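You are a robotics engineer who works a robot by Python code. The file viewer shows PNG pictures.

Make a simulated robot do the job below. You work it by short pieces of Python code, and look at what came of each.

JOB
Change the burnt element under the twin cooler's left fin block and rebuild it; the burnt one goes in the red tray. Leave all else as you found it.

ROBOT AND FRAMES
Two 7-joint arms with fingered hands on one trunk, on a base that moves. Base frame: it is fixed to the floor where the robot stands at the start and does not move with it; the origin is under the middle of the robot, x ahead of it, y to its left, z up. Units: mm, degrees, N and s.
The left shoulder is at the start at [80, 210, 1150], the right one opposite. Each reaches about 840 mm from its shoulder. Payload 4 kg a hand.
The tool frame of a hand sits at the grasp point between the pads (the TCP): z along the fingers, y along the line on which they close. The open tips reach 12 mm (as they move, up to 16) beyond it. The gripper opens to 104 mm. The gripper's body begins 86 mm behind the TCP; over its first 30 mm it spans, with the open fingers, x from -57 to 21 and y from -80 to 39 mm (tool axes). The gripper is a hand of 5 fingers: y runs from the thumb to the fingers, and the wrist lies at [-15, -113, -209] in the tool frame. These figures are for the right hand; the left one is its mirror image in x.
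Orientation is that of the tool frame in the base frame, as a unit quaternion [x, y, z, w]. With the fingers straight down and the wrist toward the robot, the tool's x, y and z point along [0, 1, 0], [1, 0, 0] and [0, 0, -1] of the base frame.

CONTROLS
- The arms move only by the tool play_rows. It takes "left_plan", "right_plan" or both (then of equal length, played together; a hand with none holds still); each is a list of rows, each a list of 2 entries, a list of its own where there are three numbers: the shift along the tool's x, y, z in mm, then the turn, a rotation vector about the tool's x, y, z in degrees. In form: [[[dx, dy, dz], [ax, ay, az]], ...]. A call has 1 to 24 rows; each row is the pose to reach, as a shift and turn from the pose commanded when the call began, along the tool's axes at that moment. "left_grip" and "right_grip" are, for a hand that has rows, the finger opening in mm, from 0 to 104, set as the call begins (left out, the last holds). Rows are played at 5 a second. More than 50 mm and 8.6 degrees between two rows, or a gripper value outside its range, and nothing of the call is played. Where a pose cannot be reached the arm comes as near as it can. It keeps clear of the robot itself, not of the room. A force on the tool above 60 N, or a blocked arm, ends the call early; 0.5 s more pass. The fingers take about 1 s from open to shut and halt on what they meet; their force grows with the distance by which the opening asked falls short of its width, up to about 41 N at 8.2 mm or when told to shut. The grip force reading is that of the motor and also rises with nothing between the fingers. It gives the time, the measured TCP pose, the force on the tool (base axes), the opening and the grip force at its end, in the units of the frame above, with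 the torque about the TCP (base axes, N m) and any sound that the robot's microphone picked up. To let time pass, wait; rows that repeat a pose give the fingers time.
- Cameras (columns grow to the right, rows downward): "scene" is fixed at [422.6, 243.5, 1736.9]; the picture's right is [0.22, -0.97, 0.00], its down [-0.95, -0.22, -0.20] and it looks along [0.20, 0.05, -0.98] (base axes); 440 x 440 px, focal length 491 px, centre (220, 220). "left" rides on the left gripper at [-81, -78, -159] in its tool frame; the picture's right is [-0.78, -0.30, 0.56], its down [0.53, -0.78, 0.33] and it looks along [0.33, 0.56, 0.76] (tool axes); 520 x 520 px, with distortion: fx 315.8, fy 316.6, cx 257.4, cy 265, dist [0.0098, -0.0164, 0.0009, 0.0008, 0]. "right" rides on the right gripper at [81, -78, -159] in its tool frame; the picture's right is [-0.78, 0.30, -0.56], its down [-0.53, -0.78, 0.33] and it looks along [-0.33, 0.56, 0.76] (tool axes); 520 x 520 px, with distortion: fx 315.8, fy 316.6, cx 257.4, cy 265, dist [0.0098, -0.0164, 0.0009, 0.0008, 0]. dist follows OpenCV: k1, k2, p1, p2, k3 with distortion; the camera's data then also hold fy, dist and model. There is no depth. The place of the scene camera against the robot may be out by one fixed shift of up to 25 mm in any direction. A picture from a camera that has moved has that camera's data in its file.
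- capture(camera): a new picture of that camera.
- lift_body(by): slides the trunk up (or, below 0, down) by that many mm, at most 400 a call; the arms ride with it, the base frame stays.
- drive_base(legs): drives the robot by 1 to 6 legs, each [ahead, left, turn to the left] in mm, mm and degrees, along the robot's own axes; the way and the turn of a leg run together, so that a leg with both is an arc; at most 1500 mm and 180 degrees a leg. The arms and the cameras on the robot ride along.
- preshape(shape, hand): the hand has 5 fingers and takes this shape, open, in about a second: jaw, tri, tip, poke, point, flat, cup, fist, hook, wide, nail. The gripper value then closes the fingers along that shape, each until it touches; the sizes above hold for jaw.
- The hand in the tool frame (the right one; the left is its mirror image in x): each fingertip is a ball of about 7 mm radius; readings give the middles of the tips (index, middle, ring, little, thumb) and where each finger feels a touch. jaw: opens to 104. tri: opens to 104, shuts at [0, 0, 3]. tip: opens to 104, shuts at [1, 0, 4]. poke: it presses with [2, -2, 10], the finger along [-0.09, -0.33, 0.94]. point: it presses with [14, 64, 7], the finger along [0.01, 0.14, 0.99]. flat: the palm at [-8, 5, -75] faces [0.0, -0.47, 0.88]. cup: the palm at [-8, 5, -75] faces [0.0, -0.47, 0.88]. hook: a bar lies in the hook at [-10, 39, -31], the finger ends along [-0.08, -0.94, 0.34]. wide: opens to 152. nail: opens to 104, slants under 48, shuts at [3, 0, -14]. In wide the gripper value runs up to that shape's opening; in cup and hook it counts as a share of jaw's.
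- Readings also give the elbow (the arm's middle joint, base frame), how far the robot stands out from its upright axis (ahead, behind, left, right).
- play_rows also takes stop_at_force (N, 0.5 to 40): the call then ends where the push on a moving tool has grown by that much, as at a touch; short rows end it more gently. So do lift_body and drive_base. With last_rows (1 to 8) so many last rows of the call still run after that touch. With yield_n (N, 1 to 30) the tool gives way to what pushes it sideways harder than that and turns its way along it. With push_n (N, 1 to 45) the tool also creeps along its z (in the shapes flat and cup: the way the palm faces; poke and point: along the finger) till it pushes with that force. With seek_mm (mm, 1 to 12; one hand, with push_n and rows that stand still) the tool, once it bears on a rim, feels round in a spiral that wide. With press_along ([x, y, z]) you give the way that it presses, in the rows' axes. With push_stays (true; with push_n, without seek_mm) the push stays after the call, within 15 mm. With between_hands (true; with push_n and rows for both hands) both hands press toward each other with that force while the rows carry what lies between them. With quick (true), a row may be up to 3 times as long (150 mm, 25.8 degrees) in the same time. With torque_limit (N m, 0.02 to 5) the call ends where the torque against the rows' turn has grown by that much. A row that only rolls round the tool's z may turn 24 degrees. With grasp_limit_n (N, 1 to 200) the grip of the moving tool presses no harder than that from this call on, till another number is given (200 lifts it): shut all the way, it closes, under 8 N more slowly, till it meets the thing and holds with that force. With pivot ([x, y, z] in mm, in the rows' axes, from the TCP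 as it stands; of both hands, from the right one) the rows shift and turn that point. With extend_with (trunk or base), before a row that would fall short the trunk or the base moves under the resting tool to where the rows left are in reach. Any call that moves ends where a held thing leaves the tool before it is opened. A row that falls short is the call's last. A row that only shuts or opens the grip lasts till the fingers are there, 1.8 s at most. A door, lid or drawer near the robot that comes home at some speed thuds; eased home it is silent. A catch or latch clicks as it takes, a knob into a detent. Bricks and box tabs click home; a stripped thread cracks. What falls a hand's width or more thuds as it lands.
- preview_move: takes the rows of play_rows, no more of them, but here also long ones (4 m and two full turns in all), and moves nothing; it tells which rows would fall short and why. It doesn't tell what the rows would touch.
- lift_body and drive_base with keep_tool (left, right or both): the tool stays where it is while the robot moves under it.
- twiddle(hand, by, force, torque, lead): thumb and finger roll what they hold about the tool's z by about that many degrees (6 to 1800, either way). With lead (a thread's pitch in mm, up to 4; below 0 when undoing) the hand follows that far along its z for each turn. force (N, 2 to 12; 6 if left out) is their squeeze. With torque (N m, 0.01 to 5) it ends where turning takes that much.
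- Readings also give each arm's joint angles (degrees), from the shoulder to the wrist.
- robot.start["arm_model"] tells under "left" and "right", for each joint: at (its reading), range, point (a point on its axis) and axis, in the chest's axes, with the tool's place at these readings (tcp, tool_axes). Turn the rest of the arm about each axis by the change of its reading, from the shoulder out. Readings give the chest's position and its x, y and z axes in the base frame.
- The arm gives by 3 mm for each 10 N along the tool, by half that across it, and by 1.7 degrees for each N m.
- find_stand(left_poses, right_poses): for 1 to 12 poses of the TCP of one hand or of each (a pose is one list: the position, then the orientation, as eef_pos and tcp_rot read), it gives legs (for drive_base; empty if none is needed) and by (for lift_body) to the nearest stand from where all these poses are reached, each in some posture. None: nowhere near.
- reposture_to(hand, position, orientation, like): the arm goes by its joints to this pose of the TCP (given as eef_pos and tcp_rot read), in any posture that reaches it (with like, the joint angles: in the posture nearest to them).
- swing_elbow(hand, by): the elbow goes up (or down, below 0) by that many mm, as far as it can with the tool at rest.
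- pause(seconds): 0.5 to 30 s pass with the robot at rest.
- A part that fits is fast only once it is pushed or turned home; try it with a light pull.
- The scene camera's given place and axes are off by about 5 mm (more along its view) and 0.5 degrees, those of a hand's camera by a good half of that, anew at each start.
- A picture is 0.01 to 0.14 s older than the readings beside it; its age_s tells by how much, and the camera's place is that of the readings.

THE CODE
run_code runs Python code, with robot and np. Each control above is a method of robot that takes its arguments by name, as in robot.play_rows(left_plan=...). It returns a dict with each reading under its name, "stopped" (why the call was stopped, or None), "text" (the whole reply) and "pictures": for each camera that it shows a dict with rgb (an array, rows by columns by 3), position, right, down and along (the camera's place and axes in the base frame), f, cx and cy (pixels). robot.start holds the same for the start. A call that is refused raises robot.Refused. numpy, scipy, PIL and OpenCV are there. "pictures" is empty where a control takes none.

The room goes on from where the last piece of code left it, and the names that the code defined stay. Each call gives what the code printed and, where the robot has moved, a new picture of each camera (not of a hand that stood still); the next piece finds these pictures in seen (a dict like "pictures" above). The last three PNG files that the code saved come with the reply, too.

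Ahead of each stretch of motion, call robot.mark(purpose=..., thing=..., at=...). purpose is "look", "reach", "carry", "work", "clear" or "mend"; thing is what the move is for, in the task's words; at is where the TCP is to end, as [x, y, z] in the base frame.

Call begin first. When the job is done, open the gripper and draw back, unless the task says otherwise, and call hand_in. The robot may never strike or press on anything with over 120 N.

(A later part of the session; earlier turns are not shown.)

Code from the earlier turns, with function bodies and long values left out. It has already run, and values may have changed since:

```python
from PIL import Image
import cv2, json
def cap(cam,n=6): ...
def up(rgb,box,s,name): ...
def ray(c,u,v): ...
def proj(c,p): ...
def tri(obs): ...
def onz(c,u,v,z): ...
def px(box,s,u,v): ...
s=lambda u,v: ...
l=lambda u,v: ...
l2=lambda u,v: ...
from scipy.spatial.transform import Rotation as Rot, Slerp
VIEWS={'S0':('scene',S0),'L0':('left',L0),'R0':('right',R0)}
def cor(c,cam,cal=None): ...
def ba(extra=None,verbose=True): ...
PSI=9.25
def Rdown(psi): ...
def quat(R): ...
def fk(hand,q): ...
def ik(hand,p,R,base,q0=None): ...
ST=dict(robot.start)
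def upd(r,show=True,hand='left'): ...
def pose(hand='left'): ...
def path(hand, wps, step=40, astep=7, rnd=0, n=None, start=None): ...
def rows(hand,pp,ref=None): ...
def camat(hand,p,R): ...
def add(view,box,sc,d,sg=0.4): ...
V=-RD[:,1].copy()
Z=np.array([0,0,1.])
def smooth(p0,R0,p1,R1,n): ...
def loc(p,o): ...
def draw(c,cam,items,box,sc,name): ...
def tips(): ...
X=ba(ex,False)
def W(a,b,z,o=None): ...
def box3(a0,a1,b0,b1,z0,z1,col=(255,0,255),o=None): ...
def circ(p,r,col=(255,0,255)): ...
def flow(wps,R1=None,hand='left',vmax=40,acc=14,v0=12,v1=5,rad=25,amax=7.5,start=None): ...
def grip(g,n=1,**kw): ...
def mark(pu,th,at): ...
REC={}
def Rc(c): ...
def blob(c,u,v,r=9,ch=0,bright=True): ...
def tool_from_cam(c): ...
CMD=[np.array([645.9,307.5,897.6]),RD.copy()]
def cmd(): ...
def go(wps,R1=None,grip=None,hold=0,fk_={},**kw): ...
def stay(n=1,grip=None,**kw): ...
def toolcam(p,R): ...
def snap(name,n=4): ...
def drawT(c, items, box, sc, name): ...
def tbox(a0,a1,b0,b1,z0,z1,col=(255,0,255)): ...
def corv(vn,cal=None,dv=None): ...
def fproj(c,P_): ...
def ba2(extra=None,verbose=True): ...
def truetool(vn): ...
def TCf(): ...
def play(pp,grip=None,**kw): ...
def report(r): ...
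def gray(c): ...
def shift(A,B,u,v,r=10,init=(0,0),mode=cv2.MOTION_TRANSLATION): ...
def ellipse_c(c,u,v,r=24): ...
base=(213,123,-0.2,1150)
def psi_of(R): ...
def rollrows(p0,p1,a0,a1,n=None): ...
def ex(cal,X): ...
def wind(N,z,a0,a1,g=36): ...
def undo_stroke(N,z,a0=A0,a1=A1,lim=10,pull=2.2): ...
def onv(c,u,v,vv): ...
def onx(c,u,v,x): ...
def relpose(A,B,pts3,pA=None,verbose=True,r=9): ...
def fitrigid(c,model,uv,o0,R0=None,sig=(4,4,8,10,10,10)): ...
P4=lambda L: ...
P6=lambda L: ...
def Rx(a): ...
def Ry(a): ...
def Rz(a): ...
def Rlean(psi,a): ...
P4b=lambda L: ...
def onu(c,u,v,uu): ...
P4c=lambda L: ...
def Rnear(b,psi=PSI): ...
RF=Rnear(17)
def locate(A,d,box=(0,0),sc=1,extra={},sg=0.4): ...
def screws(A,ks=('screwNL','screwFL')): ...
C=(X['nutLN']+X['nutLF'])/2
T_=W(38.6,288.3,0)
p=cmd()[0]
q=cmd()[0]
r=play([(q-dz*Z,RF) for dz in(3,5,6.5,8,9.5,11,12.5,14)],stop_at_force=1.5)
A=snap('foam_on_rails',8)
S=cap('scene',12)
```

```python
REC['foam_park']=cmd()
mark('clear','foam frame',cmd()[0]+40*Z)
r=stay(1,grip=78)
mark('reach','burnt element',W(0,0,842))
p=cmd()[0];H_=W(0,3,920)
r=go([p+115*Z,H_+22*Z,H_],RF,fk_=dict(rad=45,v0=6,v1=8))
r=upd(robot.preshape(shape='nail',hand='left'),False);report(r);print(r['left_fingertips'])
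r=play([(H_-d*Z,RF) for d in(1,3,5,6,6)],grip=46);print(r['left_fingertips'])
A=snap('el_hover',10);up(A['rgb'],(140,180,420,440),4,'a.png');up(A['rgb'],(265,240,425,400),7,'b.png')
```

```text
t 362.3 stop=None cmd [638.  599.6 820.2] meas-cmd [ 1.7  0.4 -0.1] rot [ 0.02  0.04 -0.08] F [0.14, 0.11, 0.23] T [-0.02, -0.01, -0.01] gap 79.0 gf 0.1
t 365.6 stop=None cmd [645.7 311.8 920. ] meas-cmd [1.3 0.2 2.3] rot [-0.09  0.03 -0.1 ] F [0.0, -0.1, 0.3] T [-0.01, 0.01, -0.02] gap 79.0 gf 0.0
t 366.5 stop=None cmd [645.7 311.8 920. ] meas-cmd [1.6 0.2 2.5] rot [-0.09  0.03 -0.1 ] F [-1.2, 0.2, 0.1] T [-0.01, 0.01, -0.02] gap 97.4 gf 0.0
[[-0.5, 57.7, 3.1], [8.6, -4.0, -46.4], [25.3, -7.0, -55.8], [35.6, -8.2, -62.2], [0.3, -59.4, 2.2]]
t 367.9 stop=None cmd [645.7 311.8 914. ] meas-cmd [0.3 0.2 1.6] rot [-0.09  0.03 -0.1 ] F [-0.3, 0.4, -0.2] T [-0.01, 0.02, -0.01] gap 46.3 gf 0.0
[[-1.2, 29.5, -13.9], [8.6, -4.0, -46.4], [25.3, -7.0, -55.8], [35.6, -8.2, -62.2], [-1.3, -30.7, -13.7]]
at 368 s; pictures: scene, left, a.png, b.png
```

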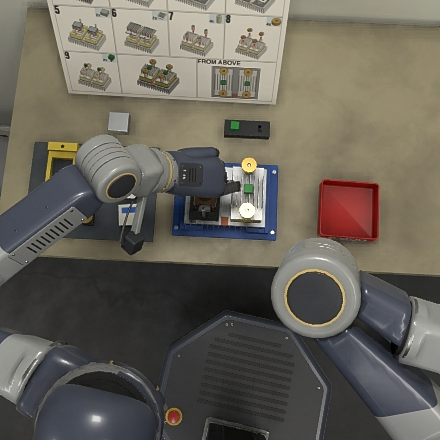

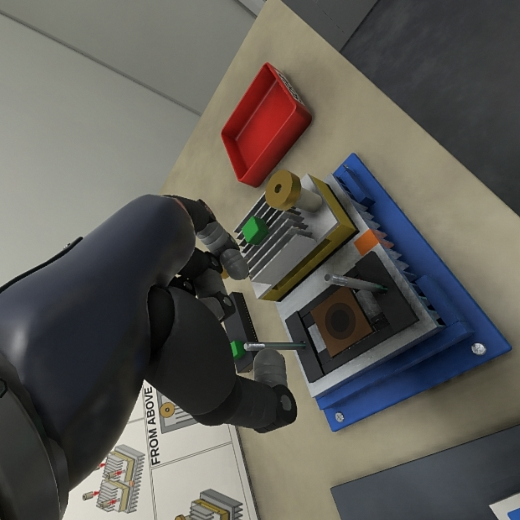

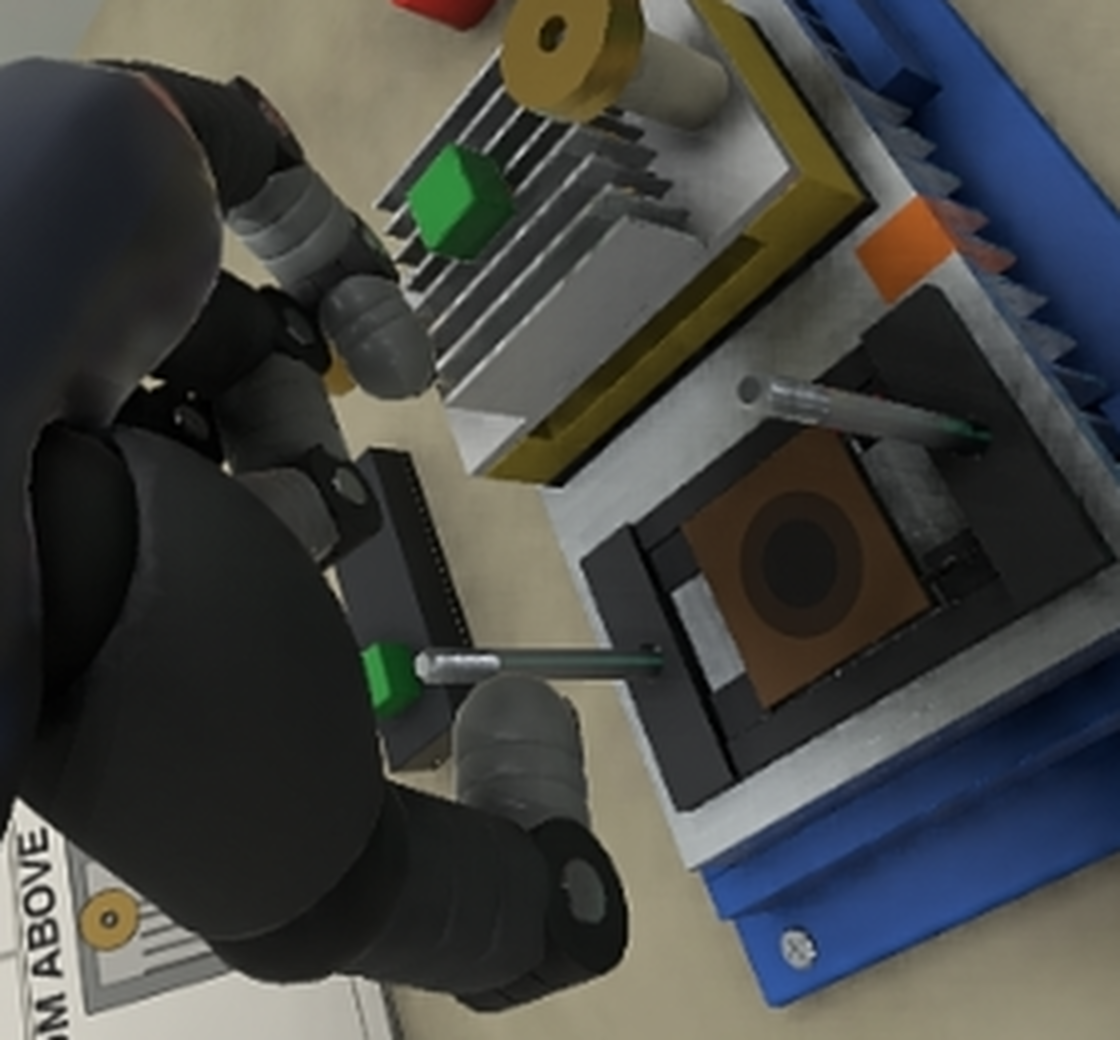

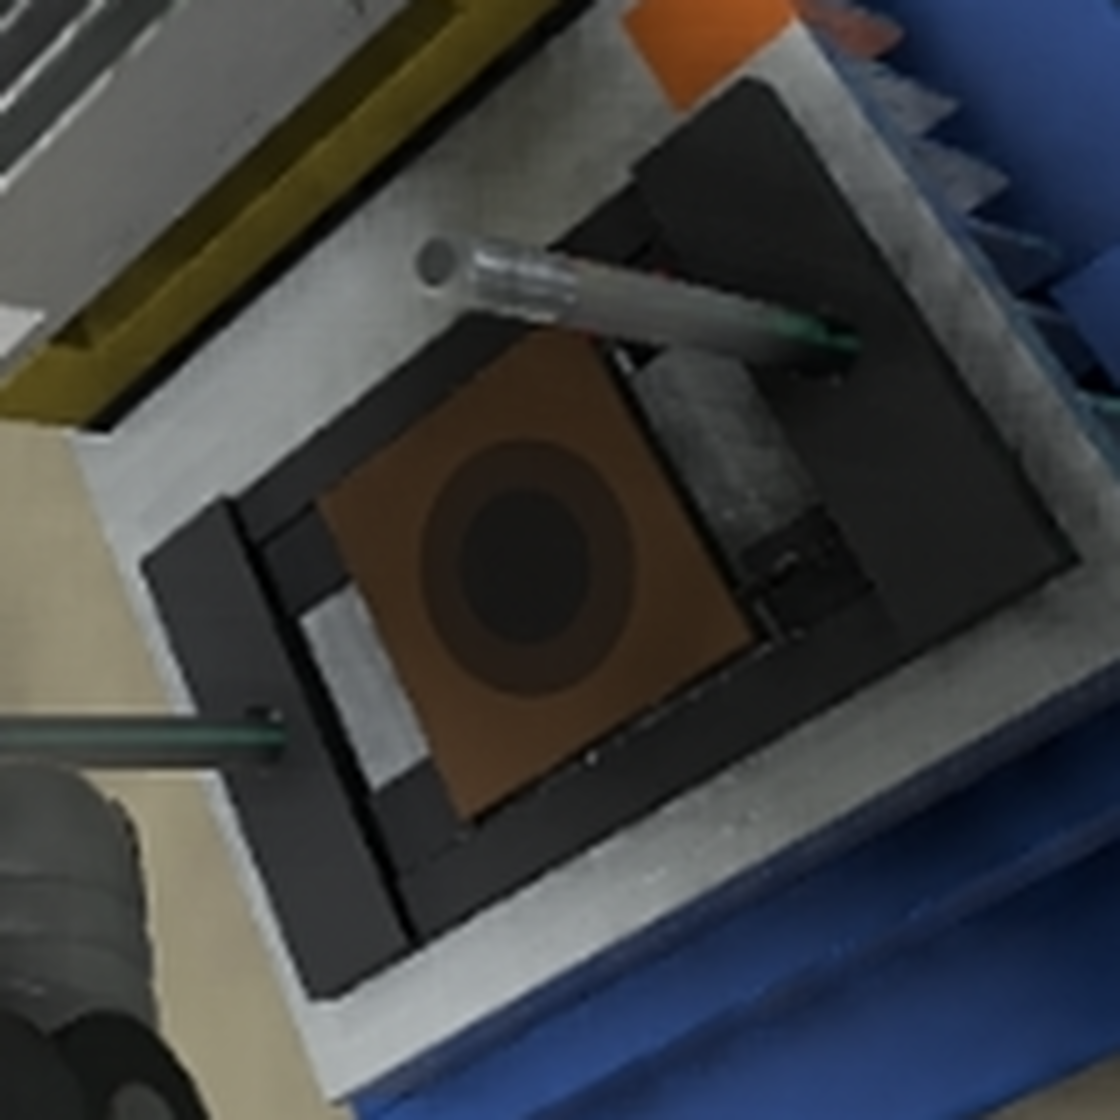

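```python
TC=TCf()
print('nail46 DIP',onx(TC,*px((140,180),4,368,238),-9.5),'PIP',onx(TC,*px((140,180),4,268,115),-10.5),'thumb IP',onx(TC,*px((140,180),4,583,890),-11))
g=A['rgb'].astype(float)/255;g=(np.clip(g*1.6,0,1)**0.7*255).astype(np.uint8)
drawT(dict(rgb=g),[(np.array(t,float),(255,0,255),7) for t in (ST['left_fingertips'][0],ST['left_fingertips'][4])],(200,230,310,440),6,'a.png')
up(g,(285,255,420,395),8,'b.png')
pt=locate(A,dict(studN=(749,390),studF=(424,666),hsFL=(694,867),orange=(905,250),nutRN=(553,34)),(140,180),4,screws(A))
c=cor(toolcam(*pt),'left');P7=lambda L:[px((265,240),7,u,v) for u,v in L]
cs=corv('S1')
for nm,a,b in[('elFR',(316,505),(612,474)),('elFL',(467,822),(290,455)),('elNL',(756,637),(276,780)),('gFR',(142,566),(703,243)),('gNL',(1066,560),(178,1022))]:
    q_,e=tri([(c,*P7([a])[0]),(cs,*px((178,155),16,*b))]);print(nm,loc(q_,C),e)
print('notch',[loc(onz(c,*p_,835.8),C) for p_ in P7([(300,620),(372,790),(428,755),(360,580)])])
```

```text
nail46 DIP [ -9.5  44.3 -24.8] PIP [-10.5  57.5 -44.1] thumb IP [-11.  -52.6 -29.4]
rms 0.62 true [8.000e-01 2.900e+00 9.168e+02] true-cmd [0.82 0.08 2.83] [ 0.12  0.05 -0.14]
elFR [ 19.  -18.3 843.6] [0.0, 0.0]
elFL [ 20.3  19.9 840. ] [0.2, 0.2]
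elNL [-18.4  19.1 837.4] [0.1, 0.1]
gFR [ 48.3 -27.4 841.6] [0.0, 0.0]
gNL [-48.4  28.3 838.5] [0.3, 0.3]
notch [array([ 33.2, -11.6, 835.8]), array([ 33.5,  10. , 835.8]), array([ 24.5,  10.3, 835.8]), array([ 23. , -11.2, 835.8])]
at 368 s; pictures: a.png, b.png
```

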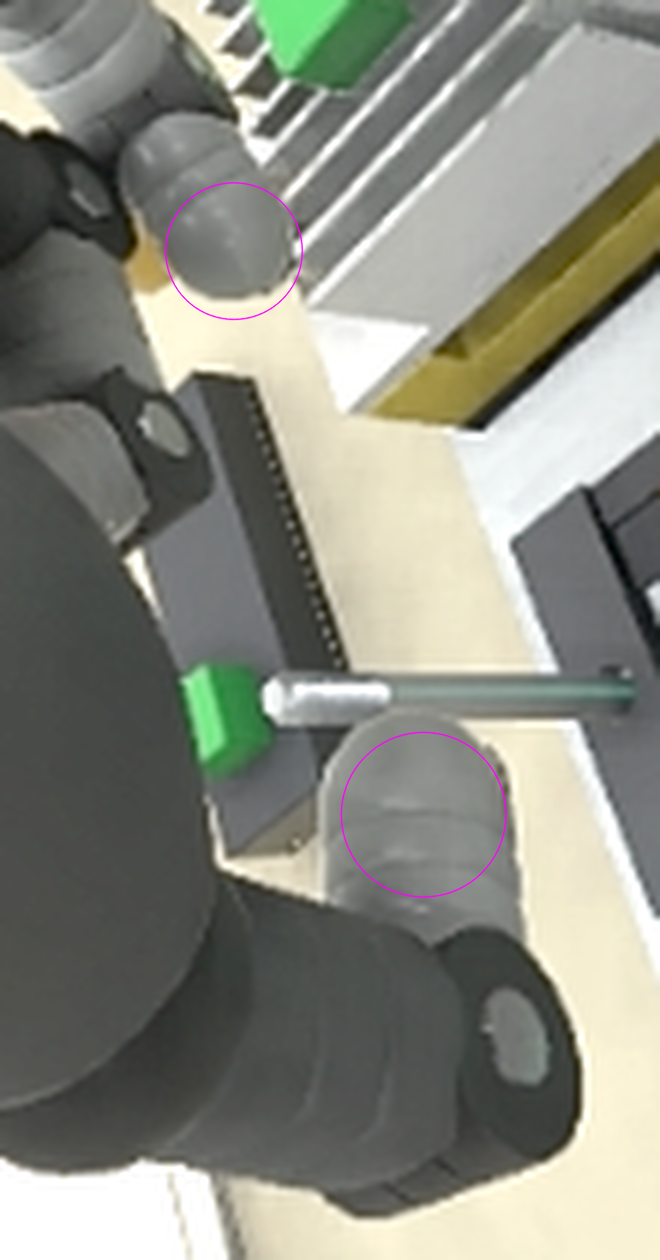

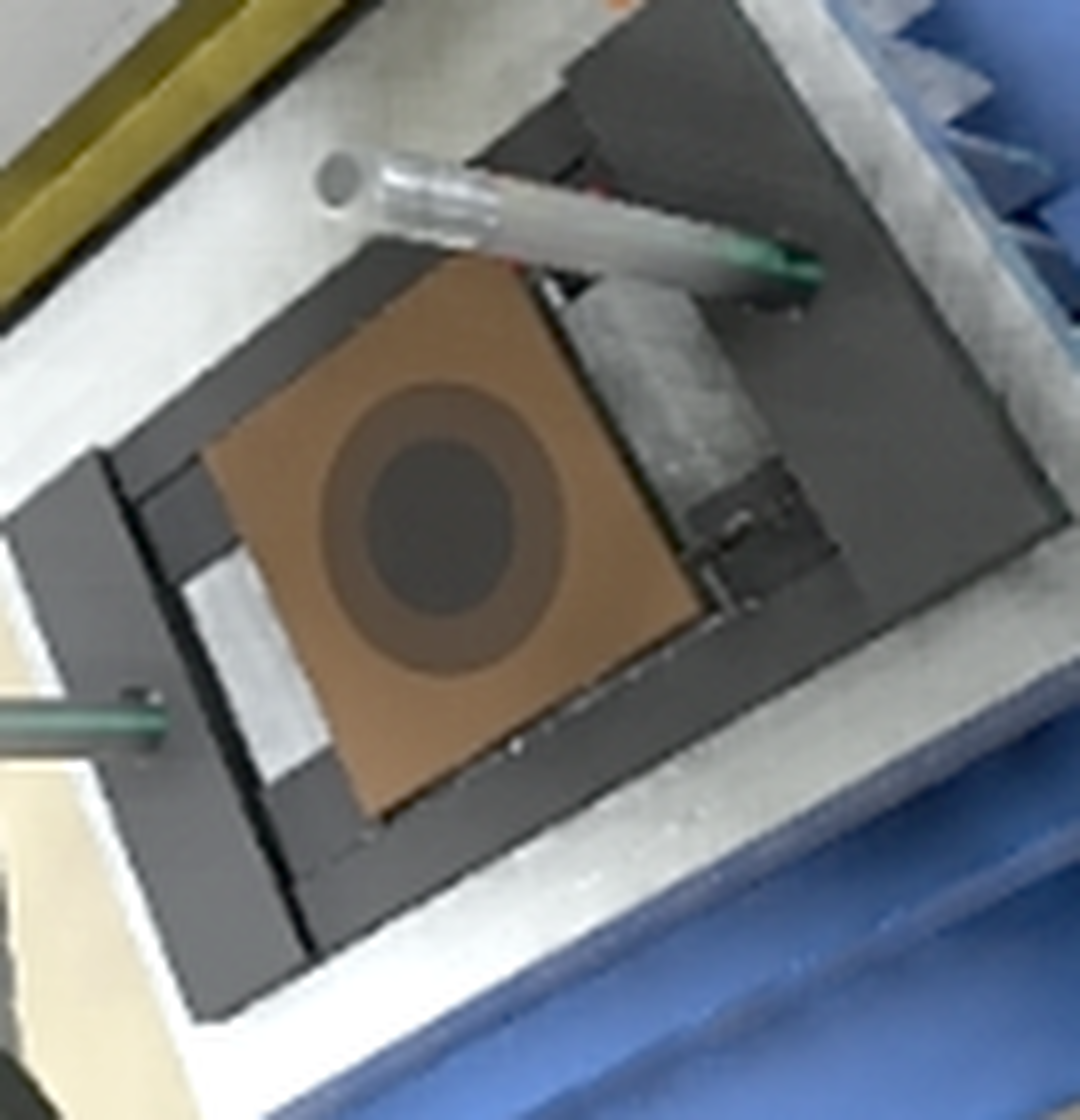

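```python
B=REC['foam_on_rails']
g=(np.clip(B['rgb'].astype(float)/255*1.5,0,1)**0.7*255).astype(np.uint8)
up(g,(240,25,320,125),12,'a.png');up(g,(150,0,230,115),11,'b.png')
```

```text
at 368 s; pictures: a.png, b.png
```

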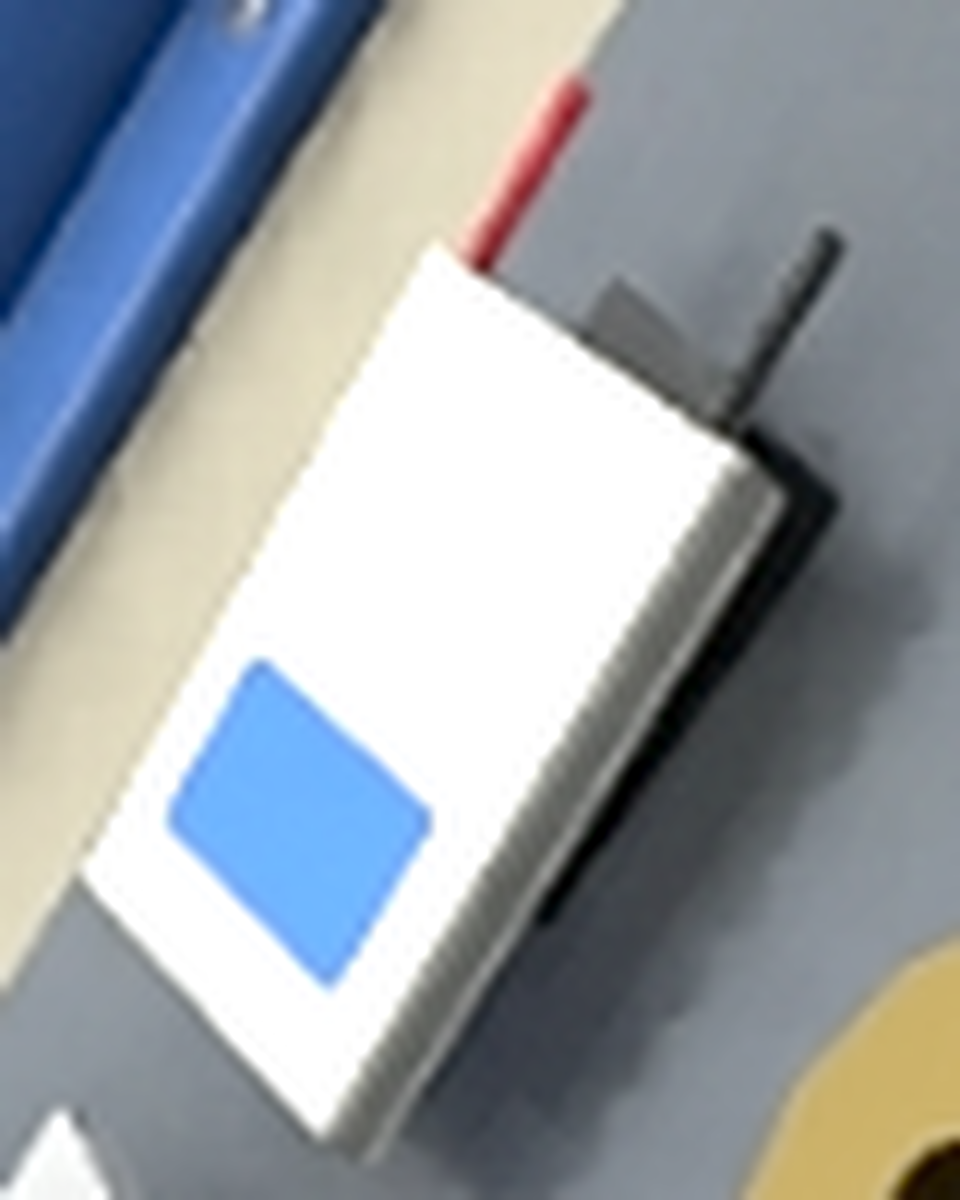

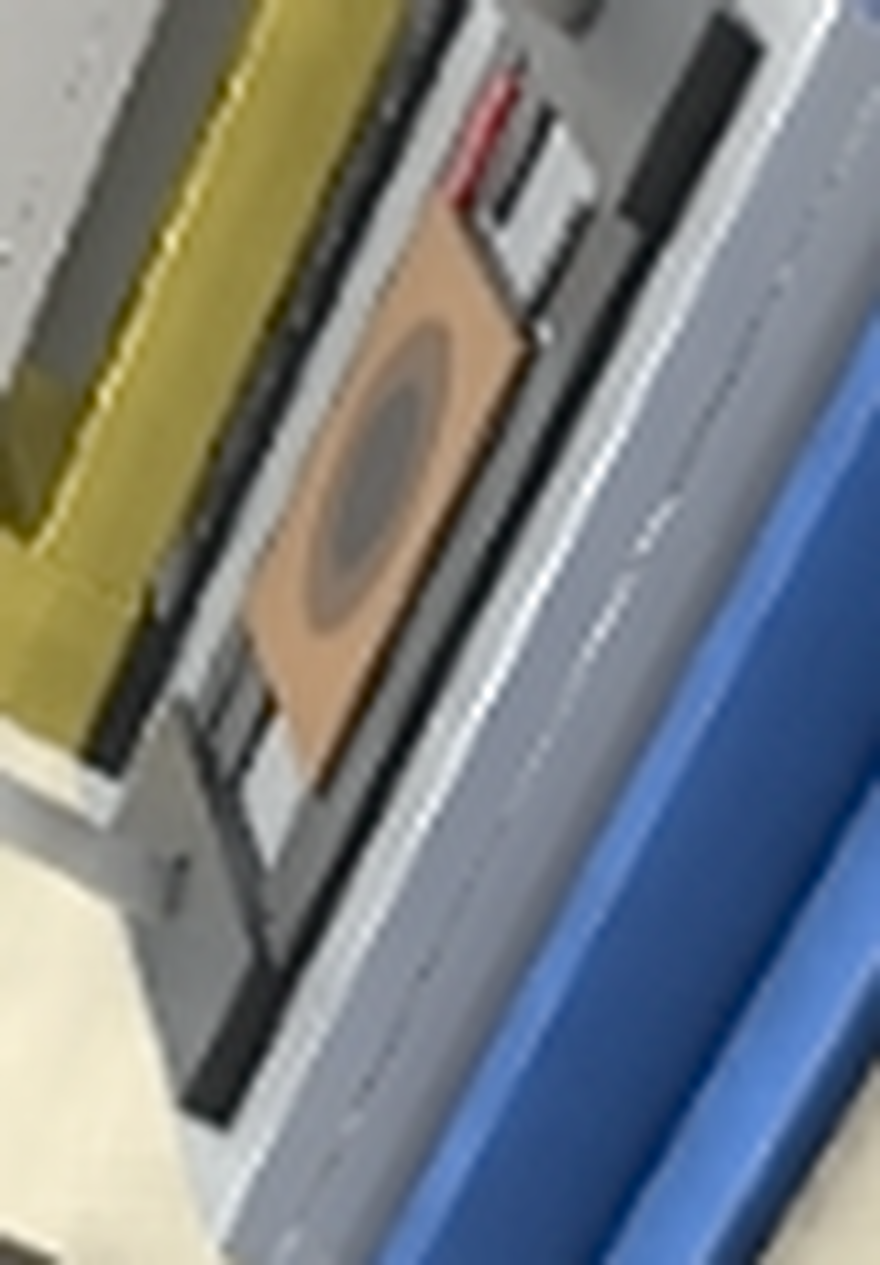

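```python
VIEWS['L17']=('left',B)
add('L17',(240,25),12,dict(elNR=(434,240),elNL=(738,450),elFL=(316,1136),elFR=(79,876)),0.35)
add('L17',(100,0),7,dict(studF=(58,349),hsFL=(492,793),screwNL=(1130,163),screwFL=(667,968)),0.5)
VIEWS['L18']=('left',A)
add('L18',(140,180),4,dict(studN=(749,390),studF=(424,666),hsFL=(694,867),nutRN=(553,34)),0.4);add('L18',(0,0),1,screws(A),0.4)
add('L18',(265,240),7,dict(bFR=(316,505),bFL=(467,822),bNL=(756,637),gFL=(318,1000),gNL=(1066,560),giFR=(222,497)),0.4)
add('L17',(150,0),11,dict(bFR=(243,607),bFL=(312,795),bNL=(528,342),gFL=(181,1107),gNL=(721,10),giFR=(174,697)),0.4)
ba2(ex,False)
for k in X:
    if k[:2] in('bF','bN','gF','gN','gi','el','hs','st','pe'): print(k,loc(X[k],C))
c=corv('L17')
def height(c,top,bot,P_):
    # vertical edge from point P_ (seen at top) down to pixel bot
    a=np.array(bot)-np.array(top);d=fproj(c,P_-Z)-fproj(c,P_);return round(float(a@d/(d@d)),2)
print('spare',height(c,px((240,25),12,738,450),px((240,25),12,788,495),X['elNL']),height(c,px((240,25),12,316,1136),px((240,25),12,370,1168),X['elFL']))
print('gasket end',height(c,px((150,0),11,181,1107),px((150,0),11,228,1130),X['gFL']),height(c,px((150,0),11,721,10),px((150,0),11,766,45),X['gNL']))
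print('side bar',height(c,px((150,0),11,640,232),px((150,0),11,662,250),W(-33,28,838)))
c=corv('L15');print('spacer h', height(cor(REC['sp_released'],'left'),px((180,210),4,367,541),px((180,210),4,468,538),W(122,160,820)))
```

```text
{'scene': array([ 9.66,  0.5 ,  5.82, -0.25,  0.2 ,  0.44]), 'left': array([-1.34,  2.08,  3.2 , -0.52,  0.1 , -0.03]), 'right': array([ 1.48, -2.11, -1.28,  0.15,  0.24, -0.47])} rms 0.73
  big L2 plNR [0.86 0.15]
  big L2 screwNL [ 0.22 -0.61]
  big L7 pedL [-0.39  1.14]
  big L8 screwFL [0.86 0.03]
  big L8 plFL [-1.    0.11]
  big L8 hsFL [-1.25 -0.86]
  big L10 screwNL [-0.84  0.41]
  big L11 finLn [ 1.13 -0.19]
  big L11 plNR [-0.94 -0.62]
  big L13 hsNL [0.96 0.29]
  big L13 hsFL [1.01 0.55]
  big L15 studF [-1.1  -0.37]
  big L18 studF [ 0.8 -0.1]
elFL [-25.2 165.5 820.3]
elFR [-20.1 125.7 820.2]
elNL [-64.9 160.6 820.3]
elNR [-60.  121.  820.3]
hsFL [ 55.4  37.1 835.9]
hsNL [-55.7  36.5 836.1]
pedL [-52.5 301.6 815.8]
pedM [-52.4 221.3 815.8]
studF [4.11e+01 3.00e-01 9.00e+02]
studN [-4.060e+01 -6.000e-01  8.999e+02]
bFL [ 20.1  20.3 840.6]
bFR [ 20.1 -19.1 841.4]
bNL [-20.2  20.2 840.8]
gFL [ 47.8  28.3 841.6]
gNL [-49.5  28.8 841.1]
giFR [ 32.8 -27.8 841.1]
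spare 4.13 4.25
gasket end 4.62 4.15
side bar 2.18
spacer h 16.94
at 368 s; pictures: none, as the robot has not moved
```

```python
TC=TCf()
for x in(-5,-6.5): print('thumb nail',onx(TC,*px((200,230),6,487,745),x),'index nail',onx(TC,*px((200,230),6,270,294),x),onx(TC,*px((200,230),6,298,258),x))
Bf=REC['foam_open'];print('tip shape thumb nail',onx(TC,*px((170,180),4,556,905),-5),Bf['tips'][4])
g=(np.clip(A['rgb'].astype(float)/255*1.5,0,1)**0.8*255).astype(np.uint8)
Image.fromarray(np.hstack([cv2.resize(g[245:290,215:260],None,fx=14,fy=14,interpolation=cv2.INTER_LANCZOS4),cv2.resize(g[340:385,250:295],None,fx=14,fy=14,interpolation=cv2.INTER_LANCZOS4)])).save('a.png')
q0=ST['left_joint angles']
for psi in(PSI-90+17,PSI-90-17,PSI+90-17,PSI+90+17):
    print(round(psi),*ik('left',W(0,0,829),Rdown(psi),base,q0))
```

```text
thumb nail [ -5.  -25.2  -4.4] index nail [ -5.   20.4 -16.2] [-5.  28.2 -7.6]
thumb nail [ -6.5 -26.3  -7.5] index nail [ -6.5  18.4 -19.1] [ -6.5  26.  -10.7]
tip shape thumb nail [ -5.  -52.4   5.9] [0.1, -46.8, 3.1]
-64 [  37.   79.  -98.   68.  114.  -98. -122.] 0.0 [ 518.  521. 1096.]
-98 [  26.   84. -106.   66.  111. -104. -148.] 0.0 [ 552.  480. 1127.]
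82 [  70.   62. -104.  119.   32.  -67.   50.] 0.0 [ 367.  587. 1013.]
116 [  50.   72. -108.  118.   30.  -89.  101.] 0.0 [ 464.  562. 1067.]
at 368 s; pictures: a.png
```

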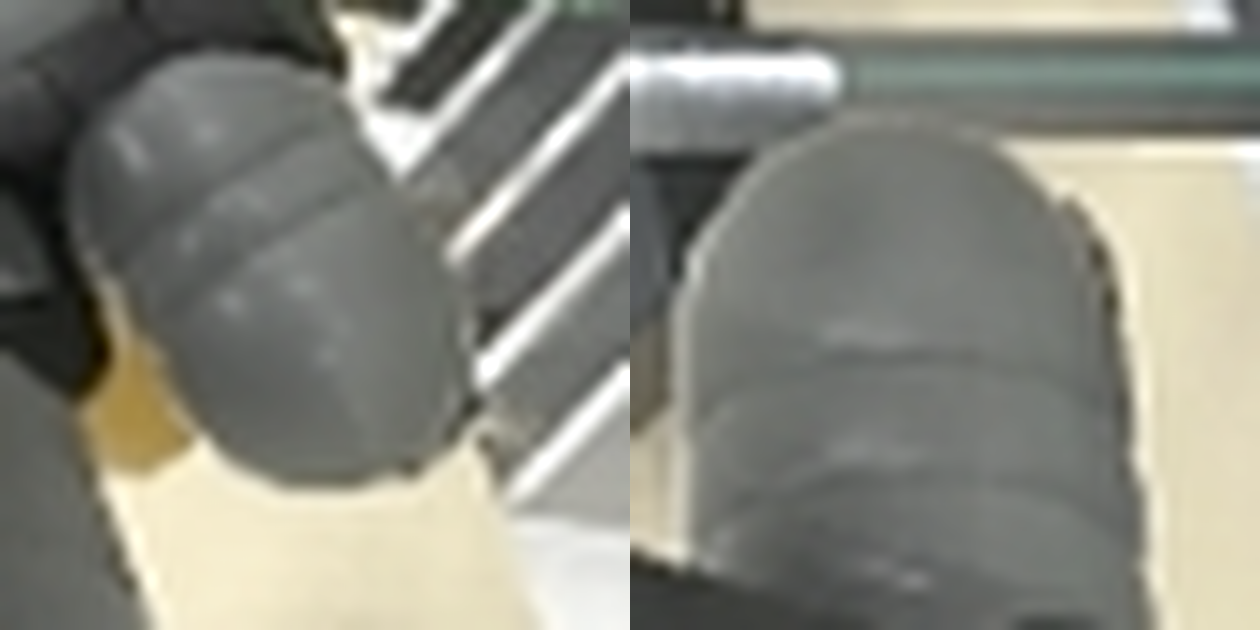

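```python
C=(X['nutLN']+X['nutLF'])/2;C[2]=0
CMD[0]=CMD[0]+np.array([0.6,0.1,2.2]);CMD[1]=Rot.from_rotvec(np.radians([.05,.05,-.1])).as_matrix()@CMD[1]
PSC=9.45;U=Rdown(PSC)[:,0].copy();V=-Rdown(PSC)[:,1].copy()
RE=Rlean(PSC+90,-22);ze=RE[:,2];NP=np.array([-1.5,0,-6.8])
def tcp_for(nail,R): return np.array(nail)-R@NP
TE=tcp_for(W(0,6.2,836.2+1.6),RE)
print(ik('left',TE,RE,base,ST['left_joint angles']))
mark('reach','burnt element',TE)
pp=smooth(*cmd(),TE-ze*85,RE,15)+[(TE-ze*d,RE) for d in(76,62,48,38,33)]
print(min((p_+R_@np.array(t))[2] for p_,R_ in pp[:15] for t in [(-1,27,-7),(-1,-27,-7),(9,30,-23),(42,17,-39),(27,24,-32)]))
r=play(pp,grip=40);print(r['left_fingertips'],ST['left_joint angles'])
A=snap('el_near',10);up(A['rgb'],(150,200,410,460),4,'a.png')
```

```text
(array([  80.,   68., -112.,  119.,   34.,  -47.,   74.]), np.float64(0.0), array([ 321.,  611., 1047.]))
915.5135097475126
t 372.1 stop=None cmd [643.3 326.  861.5] meas-cmd [ 0.9 -1.4 -1.4] rot [-0.08 -0.02 -0.19] F [0.2, -0.4, -0.6] T [0.02, 0.03, -0.02] gap 40.5 gf 0.0
[[-1.8, 27.3, -14.5], [8.6, -4.0, -46.4], [25.3, -7.0, -55.8], [36.6, -7.8, -62.2], [-1.4, -28.6, -14.5]] [84.1, 66.8, -103.5, 123.3, 43.2, -54.2, 64.7]
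at 372 s; pictures: scene, left, a.png
```

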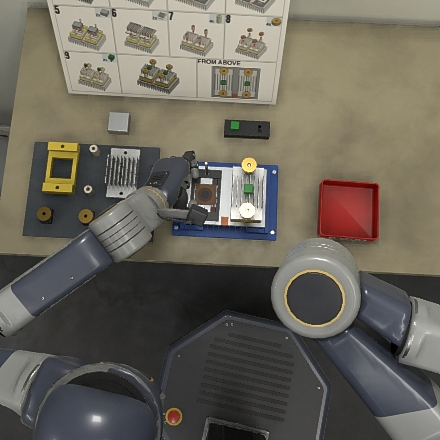

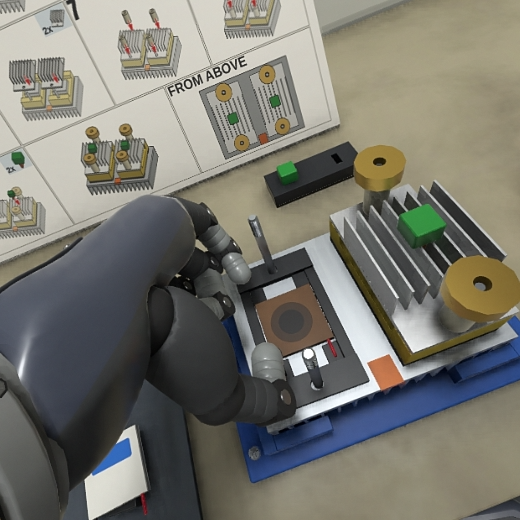

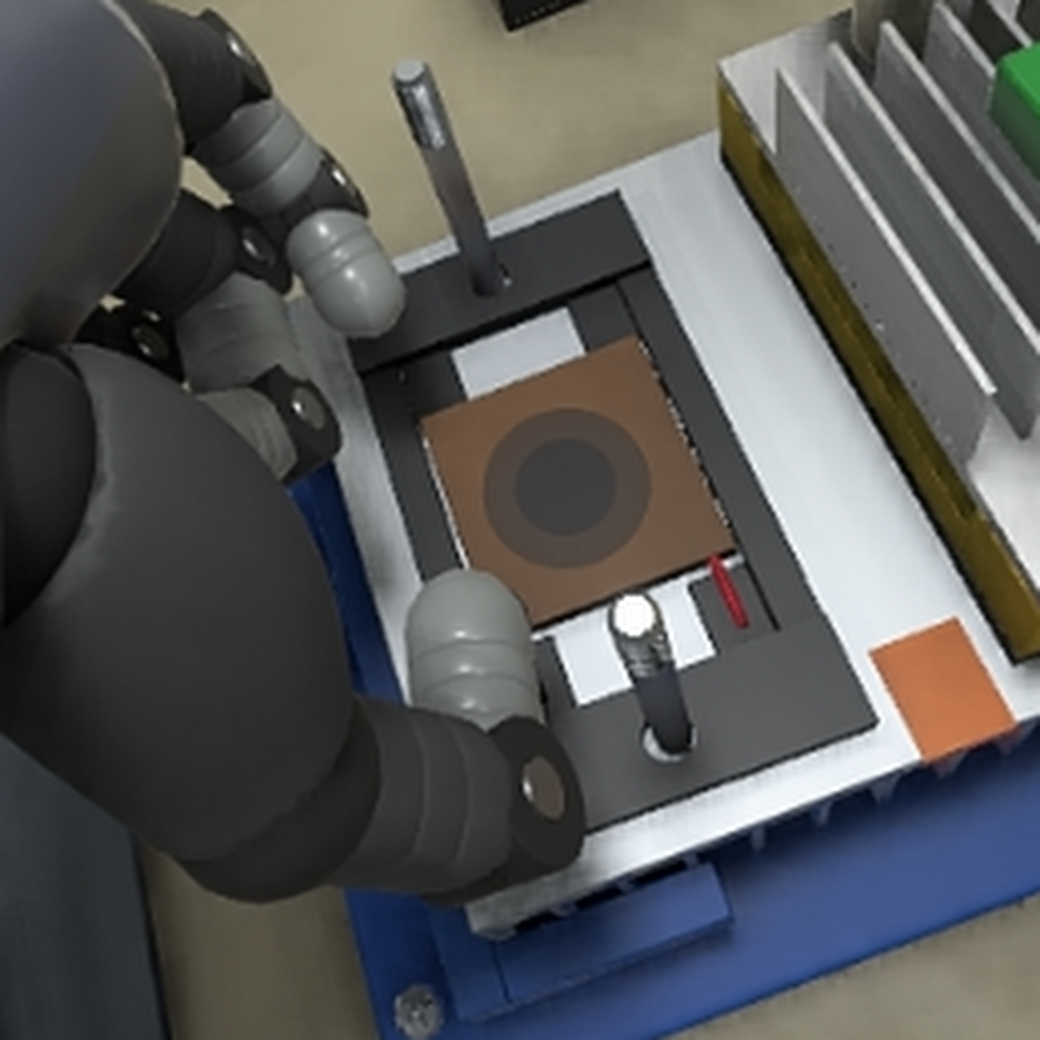

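```python
import inspect
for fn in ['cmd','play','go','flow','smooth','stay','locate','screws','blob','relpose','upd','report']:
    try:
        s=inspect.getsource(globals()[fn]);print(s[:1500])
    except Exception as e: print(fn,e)
A=REC['el_near']
up(A['rgb'],(0,0,520,520),2,'a.png')
up(A['rgb'],(150,200,410,460),4,'b.png')
```

```text
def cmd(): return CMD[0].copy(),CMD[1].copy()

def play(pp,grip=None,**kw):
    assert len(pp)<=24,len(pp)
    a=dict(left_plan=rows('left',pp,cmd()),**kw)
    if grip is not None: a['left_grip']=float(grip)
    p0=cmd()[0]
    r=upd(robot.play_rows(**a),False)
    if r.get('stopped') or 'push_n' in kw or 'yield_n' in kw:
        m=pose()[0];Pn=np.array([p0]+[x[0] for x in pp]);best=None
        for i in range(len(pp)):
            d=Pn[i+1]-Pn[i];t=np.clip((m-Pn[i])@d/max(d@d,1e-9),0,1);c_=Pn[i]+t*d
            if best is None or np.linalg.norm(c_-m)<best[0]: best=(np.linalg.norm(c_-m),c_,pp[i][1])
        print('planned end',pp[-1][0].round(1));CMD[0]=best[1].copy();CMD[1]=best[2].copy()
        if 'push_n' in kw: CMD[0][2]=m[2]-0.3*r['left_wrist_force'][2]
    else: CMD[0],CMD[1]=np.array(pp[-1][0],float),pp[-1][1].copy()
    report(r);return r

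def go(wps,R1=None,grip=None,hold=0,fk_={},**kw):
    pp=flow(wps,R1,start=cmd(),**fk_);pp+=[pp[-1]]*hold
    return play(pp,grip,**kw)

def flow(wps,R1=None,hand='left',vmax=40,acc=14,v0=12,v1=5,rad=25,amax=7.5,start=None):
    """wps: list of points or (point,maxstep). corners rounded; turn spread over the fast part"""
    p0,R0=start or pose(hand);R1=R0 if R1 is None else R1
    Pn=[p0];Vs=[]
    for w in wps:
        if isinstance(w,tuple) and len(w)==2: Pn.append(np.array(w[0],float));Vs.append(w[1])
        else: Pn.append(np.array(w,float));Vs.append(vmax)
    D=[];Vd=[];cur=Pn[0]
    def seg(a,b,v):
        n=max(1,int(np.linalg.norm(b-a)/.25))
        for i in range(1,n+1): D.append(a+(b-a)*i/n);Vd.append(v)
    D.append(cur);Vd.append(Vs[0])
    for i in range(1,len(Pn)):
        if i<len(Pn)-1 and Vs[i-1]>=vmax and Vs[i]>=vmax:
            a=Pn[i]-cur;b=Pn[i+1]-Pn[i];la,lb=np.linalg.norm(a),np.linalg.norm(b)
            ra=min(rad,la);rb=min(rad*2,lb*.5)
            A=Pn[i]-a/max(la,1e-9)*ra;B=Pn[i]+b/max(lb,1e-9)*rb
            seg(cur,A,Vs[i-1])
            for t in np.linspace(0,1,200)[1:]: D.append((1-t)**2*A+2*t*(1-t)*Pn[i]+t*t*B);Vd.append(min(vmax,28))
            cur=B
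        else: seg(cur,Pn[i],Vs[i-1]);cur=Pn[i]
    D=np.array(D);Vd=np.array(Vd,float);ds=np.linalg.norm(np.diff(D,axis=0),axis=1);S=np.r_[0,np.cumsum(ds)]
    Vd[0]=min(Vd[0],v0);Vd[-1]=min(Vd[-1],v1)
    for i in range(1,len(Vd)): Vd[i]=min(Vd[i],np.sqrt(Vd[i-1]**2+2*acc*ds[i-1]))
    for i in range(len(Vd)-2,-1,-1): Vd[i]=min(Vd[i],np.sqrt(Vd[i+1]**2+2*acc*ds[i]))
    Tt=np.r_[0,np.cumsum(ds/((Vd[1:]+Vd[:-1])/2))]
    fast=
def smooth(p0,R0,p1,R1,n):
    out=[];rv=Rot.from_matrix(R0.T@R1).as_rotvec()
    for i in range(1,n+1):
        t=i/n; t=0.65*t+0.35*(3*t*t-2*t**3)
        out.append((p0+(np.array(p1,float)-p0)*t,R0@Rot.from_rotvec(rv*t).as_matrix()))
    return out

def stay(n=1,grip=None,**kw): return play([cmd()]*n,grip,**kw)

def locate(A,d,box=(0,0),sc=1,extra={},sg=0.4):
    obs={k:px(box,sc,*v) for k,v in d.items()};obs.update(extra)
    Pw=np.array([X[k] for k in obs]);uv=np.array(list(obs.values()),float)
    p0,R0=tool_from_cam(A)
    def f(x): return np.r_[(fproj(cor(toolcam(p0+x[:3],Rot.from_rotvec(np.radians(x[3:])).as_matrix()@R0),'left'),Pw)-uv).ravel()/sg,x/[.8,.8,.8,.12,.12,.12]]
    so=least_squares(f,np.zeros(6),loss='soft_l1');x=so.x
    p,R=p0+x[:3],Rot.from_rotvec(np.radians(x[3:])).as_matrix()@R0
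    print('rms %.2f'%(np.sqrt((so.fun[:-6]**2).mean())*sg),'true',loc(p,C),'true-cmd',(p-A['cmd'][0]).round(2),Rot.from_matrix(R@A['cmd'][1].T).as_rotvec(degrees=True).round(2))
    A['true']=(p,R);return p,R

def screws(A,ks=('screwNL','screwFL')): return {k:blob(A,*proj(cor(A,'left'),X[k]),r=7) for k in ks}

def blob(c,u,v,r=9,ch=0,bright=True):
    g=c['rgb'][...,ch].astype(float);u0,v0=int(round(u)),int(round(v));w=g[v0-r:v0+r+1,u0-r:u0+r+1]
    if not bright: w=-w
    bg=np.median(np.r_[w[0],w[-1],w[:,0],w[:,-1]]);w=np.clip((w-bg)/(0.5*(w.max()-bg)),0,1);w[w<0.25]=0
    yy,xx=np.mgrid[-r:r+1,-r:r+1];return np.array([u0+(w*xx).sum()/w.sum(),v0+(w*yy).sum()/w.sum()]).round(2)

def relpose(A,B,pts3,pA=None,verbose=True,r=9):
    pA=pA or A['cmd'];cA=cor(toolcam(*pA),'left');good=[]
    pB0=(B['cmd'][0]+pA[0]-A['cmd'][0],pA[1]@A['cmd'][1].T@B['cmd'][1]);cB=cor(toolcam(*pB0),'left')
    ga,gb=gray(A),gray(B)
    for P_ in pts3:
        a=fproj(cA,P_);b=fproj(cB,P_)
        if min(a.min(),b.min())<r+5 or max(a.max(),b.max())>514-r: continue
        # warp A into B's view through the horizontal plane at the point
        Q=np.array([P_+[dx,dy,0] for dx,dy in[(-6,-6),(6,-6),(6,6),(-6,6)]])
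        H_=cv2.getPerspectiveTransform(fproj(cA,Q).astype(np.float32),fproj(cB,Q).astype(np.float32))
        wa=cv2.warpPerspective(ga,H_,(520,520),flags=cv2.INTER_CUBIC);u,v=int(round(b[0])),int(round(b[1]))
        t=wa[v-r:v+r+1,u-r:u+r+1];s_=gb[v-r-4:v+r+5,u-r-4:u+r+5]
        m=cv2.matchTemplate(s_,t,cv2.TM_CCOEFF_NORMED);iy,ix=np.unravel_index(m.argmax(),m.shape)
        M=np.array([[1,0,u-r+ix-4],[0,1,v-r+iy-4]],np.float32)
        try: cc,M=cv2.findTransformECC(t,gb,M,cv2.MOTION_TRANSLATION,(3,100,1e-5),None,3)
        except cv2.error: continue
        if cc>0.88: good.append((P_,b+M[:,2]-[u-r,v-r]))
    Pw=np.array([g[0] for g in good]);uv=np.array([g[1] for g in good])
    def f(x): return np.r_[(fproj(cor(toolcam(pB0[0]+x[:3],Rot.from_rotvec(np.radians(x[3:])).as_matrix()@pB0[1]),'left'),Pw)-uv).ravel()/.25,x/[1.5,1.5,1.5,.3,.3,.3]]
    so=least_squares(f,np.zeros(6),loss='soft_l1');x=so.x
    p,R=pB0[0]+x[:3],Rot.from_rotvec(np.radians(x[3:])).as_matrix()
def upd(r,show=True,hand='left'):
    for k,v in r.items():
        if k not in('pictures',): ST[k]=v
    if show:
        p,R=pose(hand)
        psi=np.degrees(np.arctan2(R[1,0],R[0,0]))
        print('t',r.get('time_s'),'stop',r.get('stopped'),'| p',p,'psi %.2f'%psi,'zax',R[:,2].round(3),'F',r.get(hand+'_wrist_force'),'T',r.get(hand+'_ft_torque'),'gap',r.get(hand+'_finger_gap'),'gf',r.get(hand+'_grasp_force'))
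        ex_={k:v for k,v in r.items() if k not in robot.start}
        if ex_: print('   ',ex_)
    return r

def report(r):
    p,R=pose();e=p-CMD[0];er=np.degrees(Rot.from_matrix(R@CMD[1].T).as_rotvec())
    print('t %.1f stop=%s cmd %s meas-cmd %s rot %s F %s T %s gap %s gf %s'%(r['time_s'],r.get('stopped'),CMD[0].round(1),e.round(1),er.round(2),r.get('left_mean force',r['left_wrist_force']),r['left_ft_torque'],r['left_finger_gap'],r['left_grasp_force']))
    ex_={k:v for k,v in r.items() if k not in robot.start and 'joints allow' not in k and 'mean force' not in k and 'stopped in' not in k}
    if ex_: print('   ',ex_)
at 372 s; pictures: a.png, b.png
```

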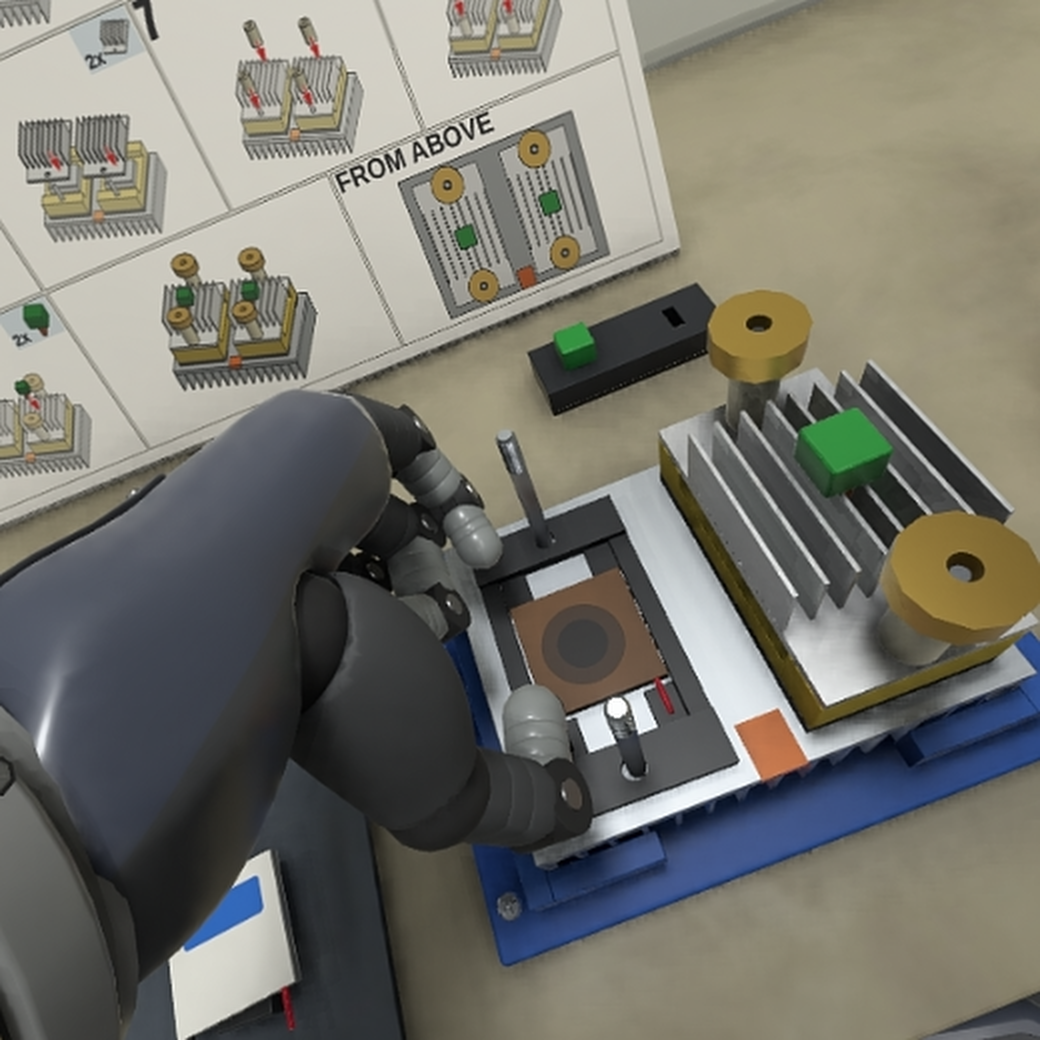

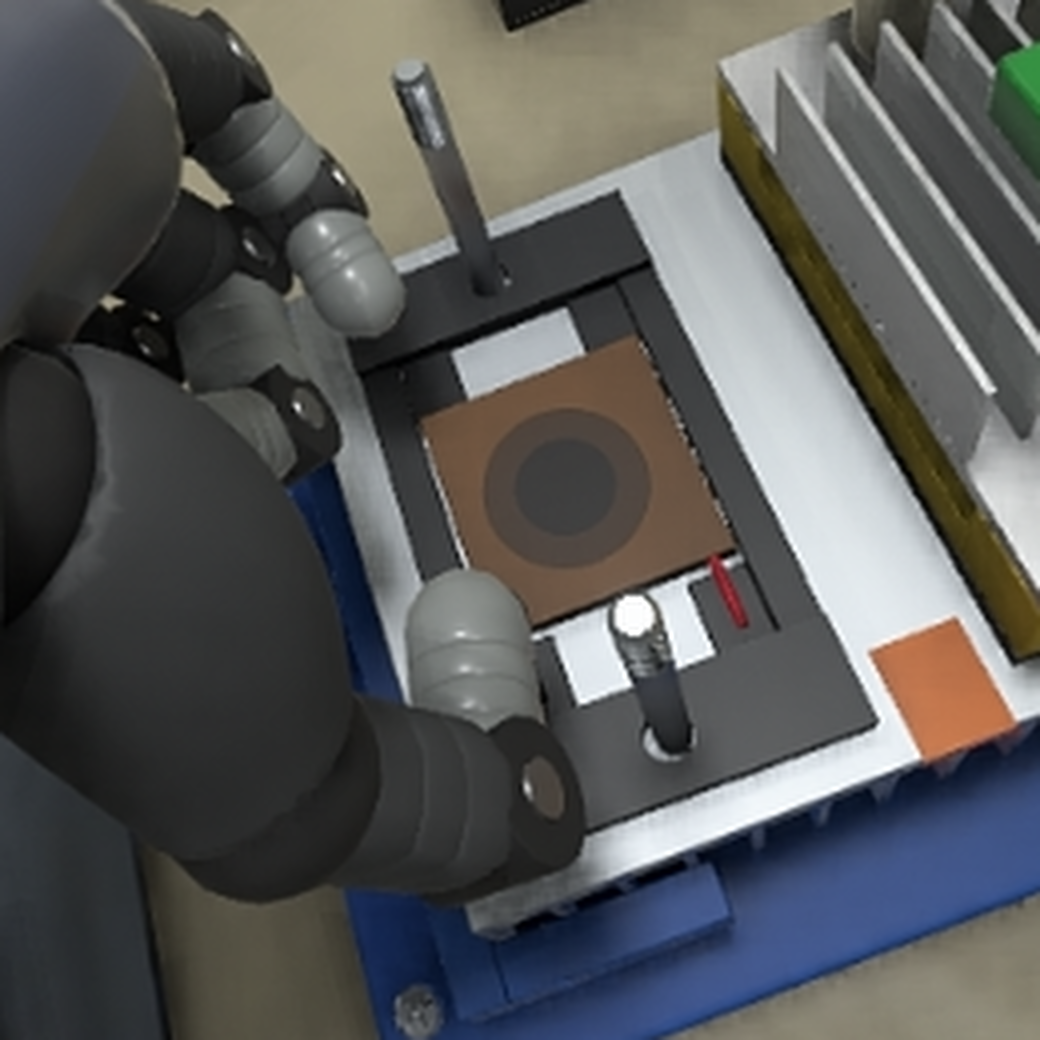

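```python
A=REC['el_near']
box=(150,200)
p,R=locate(A,dict(studF=(411,70),studN=(633,614),orange=(942,691),screwNL=(418,1011),bFR=(638,336),bFL=(420,418),bNR=(735,549),giFR=(649,256)) if 'bNR' in X else dict(studF=(411,70),studN=(633,614),orange=(942,691),screwNL=(418,1011),bFR=(638,336),bFL=(420,418),giFR=(649,256)),box,4,extra=dict(nutRF=(379,162)))
print(ST['left_fingertips'], ST['left_finger_gap'])
for k in ['bFL','bFR','bNL','studN','studF','giFR','orange','nutRN','nutRF']: print(k,loc(X[k],C))
q=toolcam(p,R);q['rgb']=A['rgb']
tips=np.array(ST['left_fingertips']) if not isinstance(ST['left_fingertips'],dict) else None
print(tips)
cq=cor(q,'left')
for nm,(a,b) in dict(bFR=(638,336),bFL=(420,418),bNR=(735,549)).items(): print(nm,loc(onz(cq,*px(box,4,a,b),840.7),C))
for nm,(a,b) in dict(nFL=(452,353),nFR=(568,309),nNL=(577,705),nNR=(713,656)).items(): print(nm,loc(onz(cq,*px(box,4,a,b),837.5),C))
print('TE',TE,loc(TE,C),'ze',ze, 'cmd',cmd()[0])
```

```text
rms 0.63 true [ -1.2  16.  861.4] true-cmd [-0.91 -1.61 -0.17] [ 0.01  0.   -0.07]
[[-1.8, 27.3, -14.5], [8.6, -4.0, -46.4], [25.3, -7.0, -55.8], [36.6, -7.8, -62.2], [-1.4, -28.6, -14.5]] 40.5
bFL [ 20.3  20.2 840.6]
bFR [ 20.1 -19.2 841.4]
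bNL [-20.1  20.2 840.8]
studN [-4.060e+01 -5.000e-01  8.999e+02]
studF [4.11e+01 2.00e-01 9.00e+02]
giFR [ 32.8 -27.9 841.1]
orange [-48.7 -38.1 835.5]
nutRN [-40.9 -75.9 903.9]
nutRF [ 41.1 -75.8 903.9]
[[ -1.8  27.3 -14.5]
 [  8.6  -4.  -46.4]
 [ 25.3  -7.  -55.8]
 [ 36.6  -7.8 -62.2]
 [ -1.4 -28.6 -14.5]]
bFR [ 19.5 -19.9 840.7]
bFL [ 20.4  20.  840.7]
bNR [-20.2 -19.4 840.7]
nFL [ 31.7  11.  837.5]
nFR [ 31.2 -11.1 837.5]
nNL [-32.4  11.9 837.5]
nNR [-33.   -9.8 837.5]
TE [645.32928009 313.78979412 830.9332399 ] [ -0.    5.  830.9] ze [ 0.06150548 -0.3695229  -0.92718385] cmd [643.2995994  325.98404994 861.5303071 ]
at 372 s; pictures: none, as the robot has not moved
```

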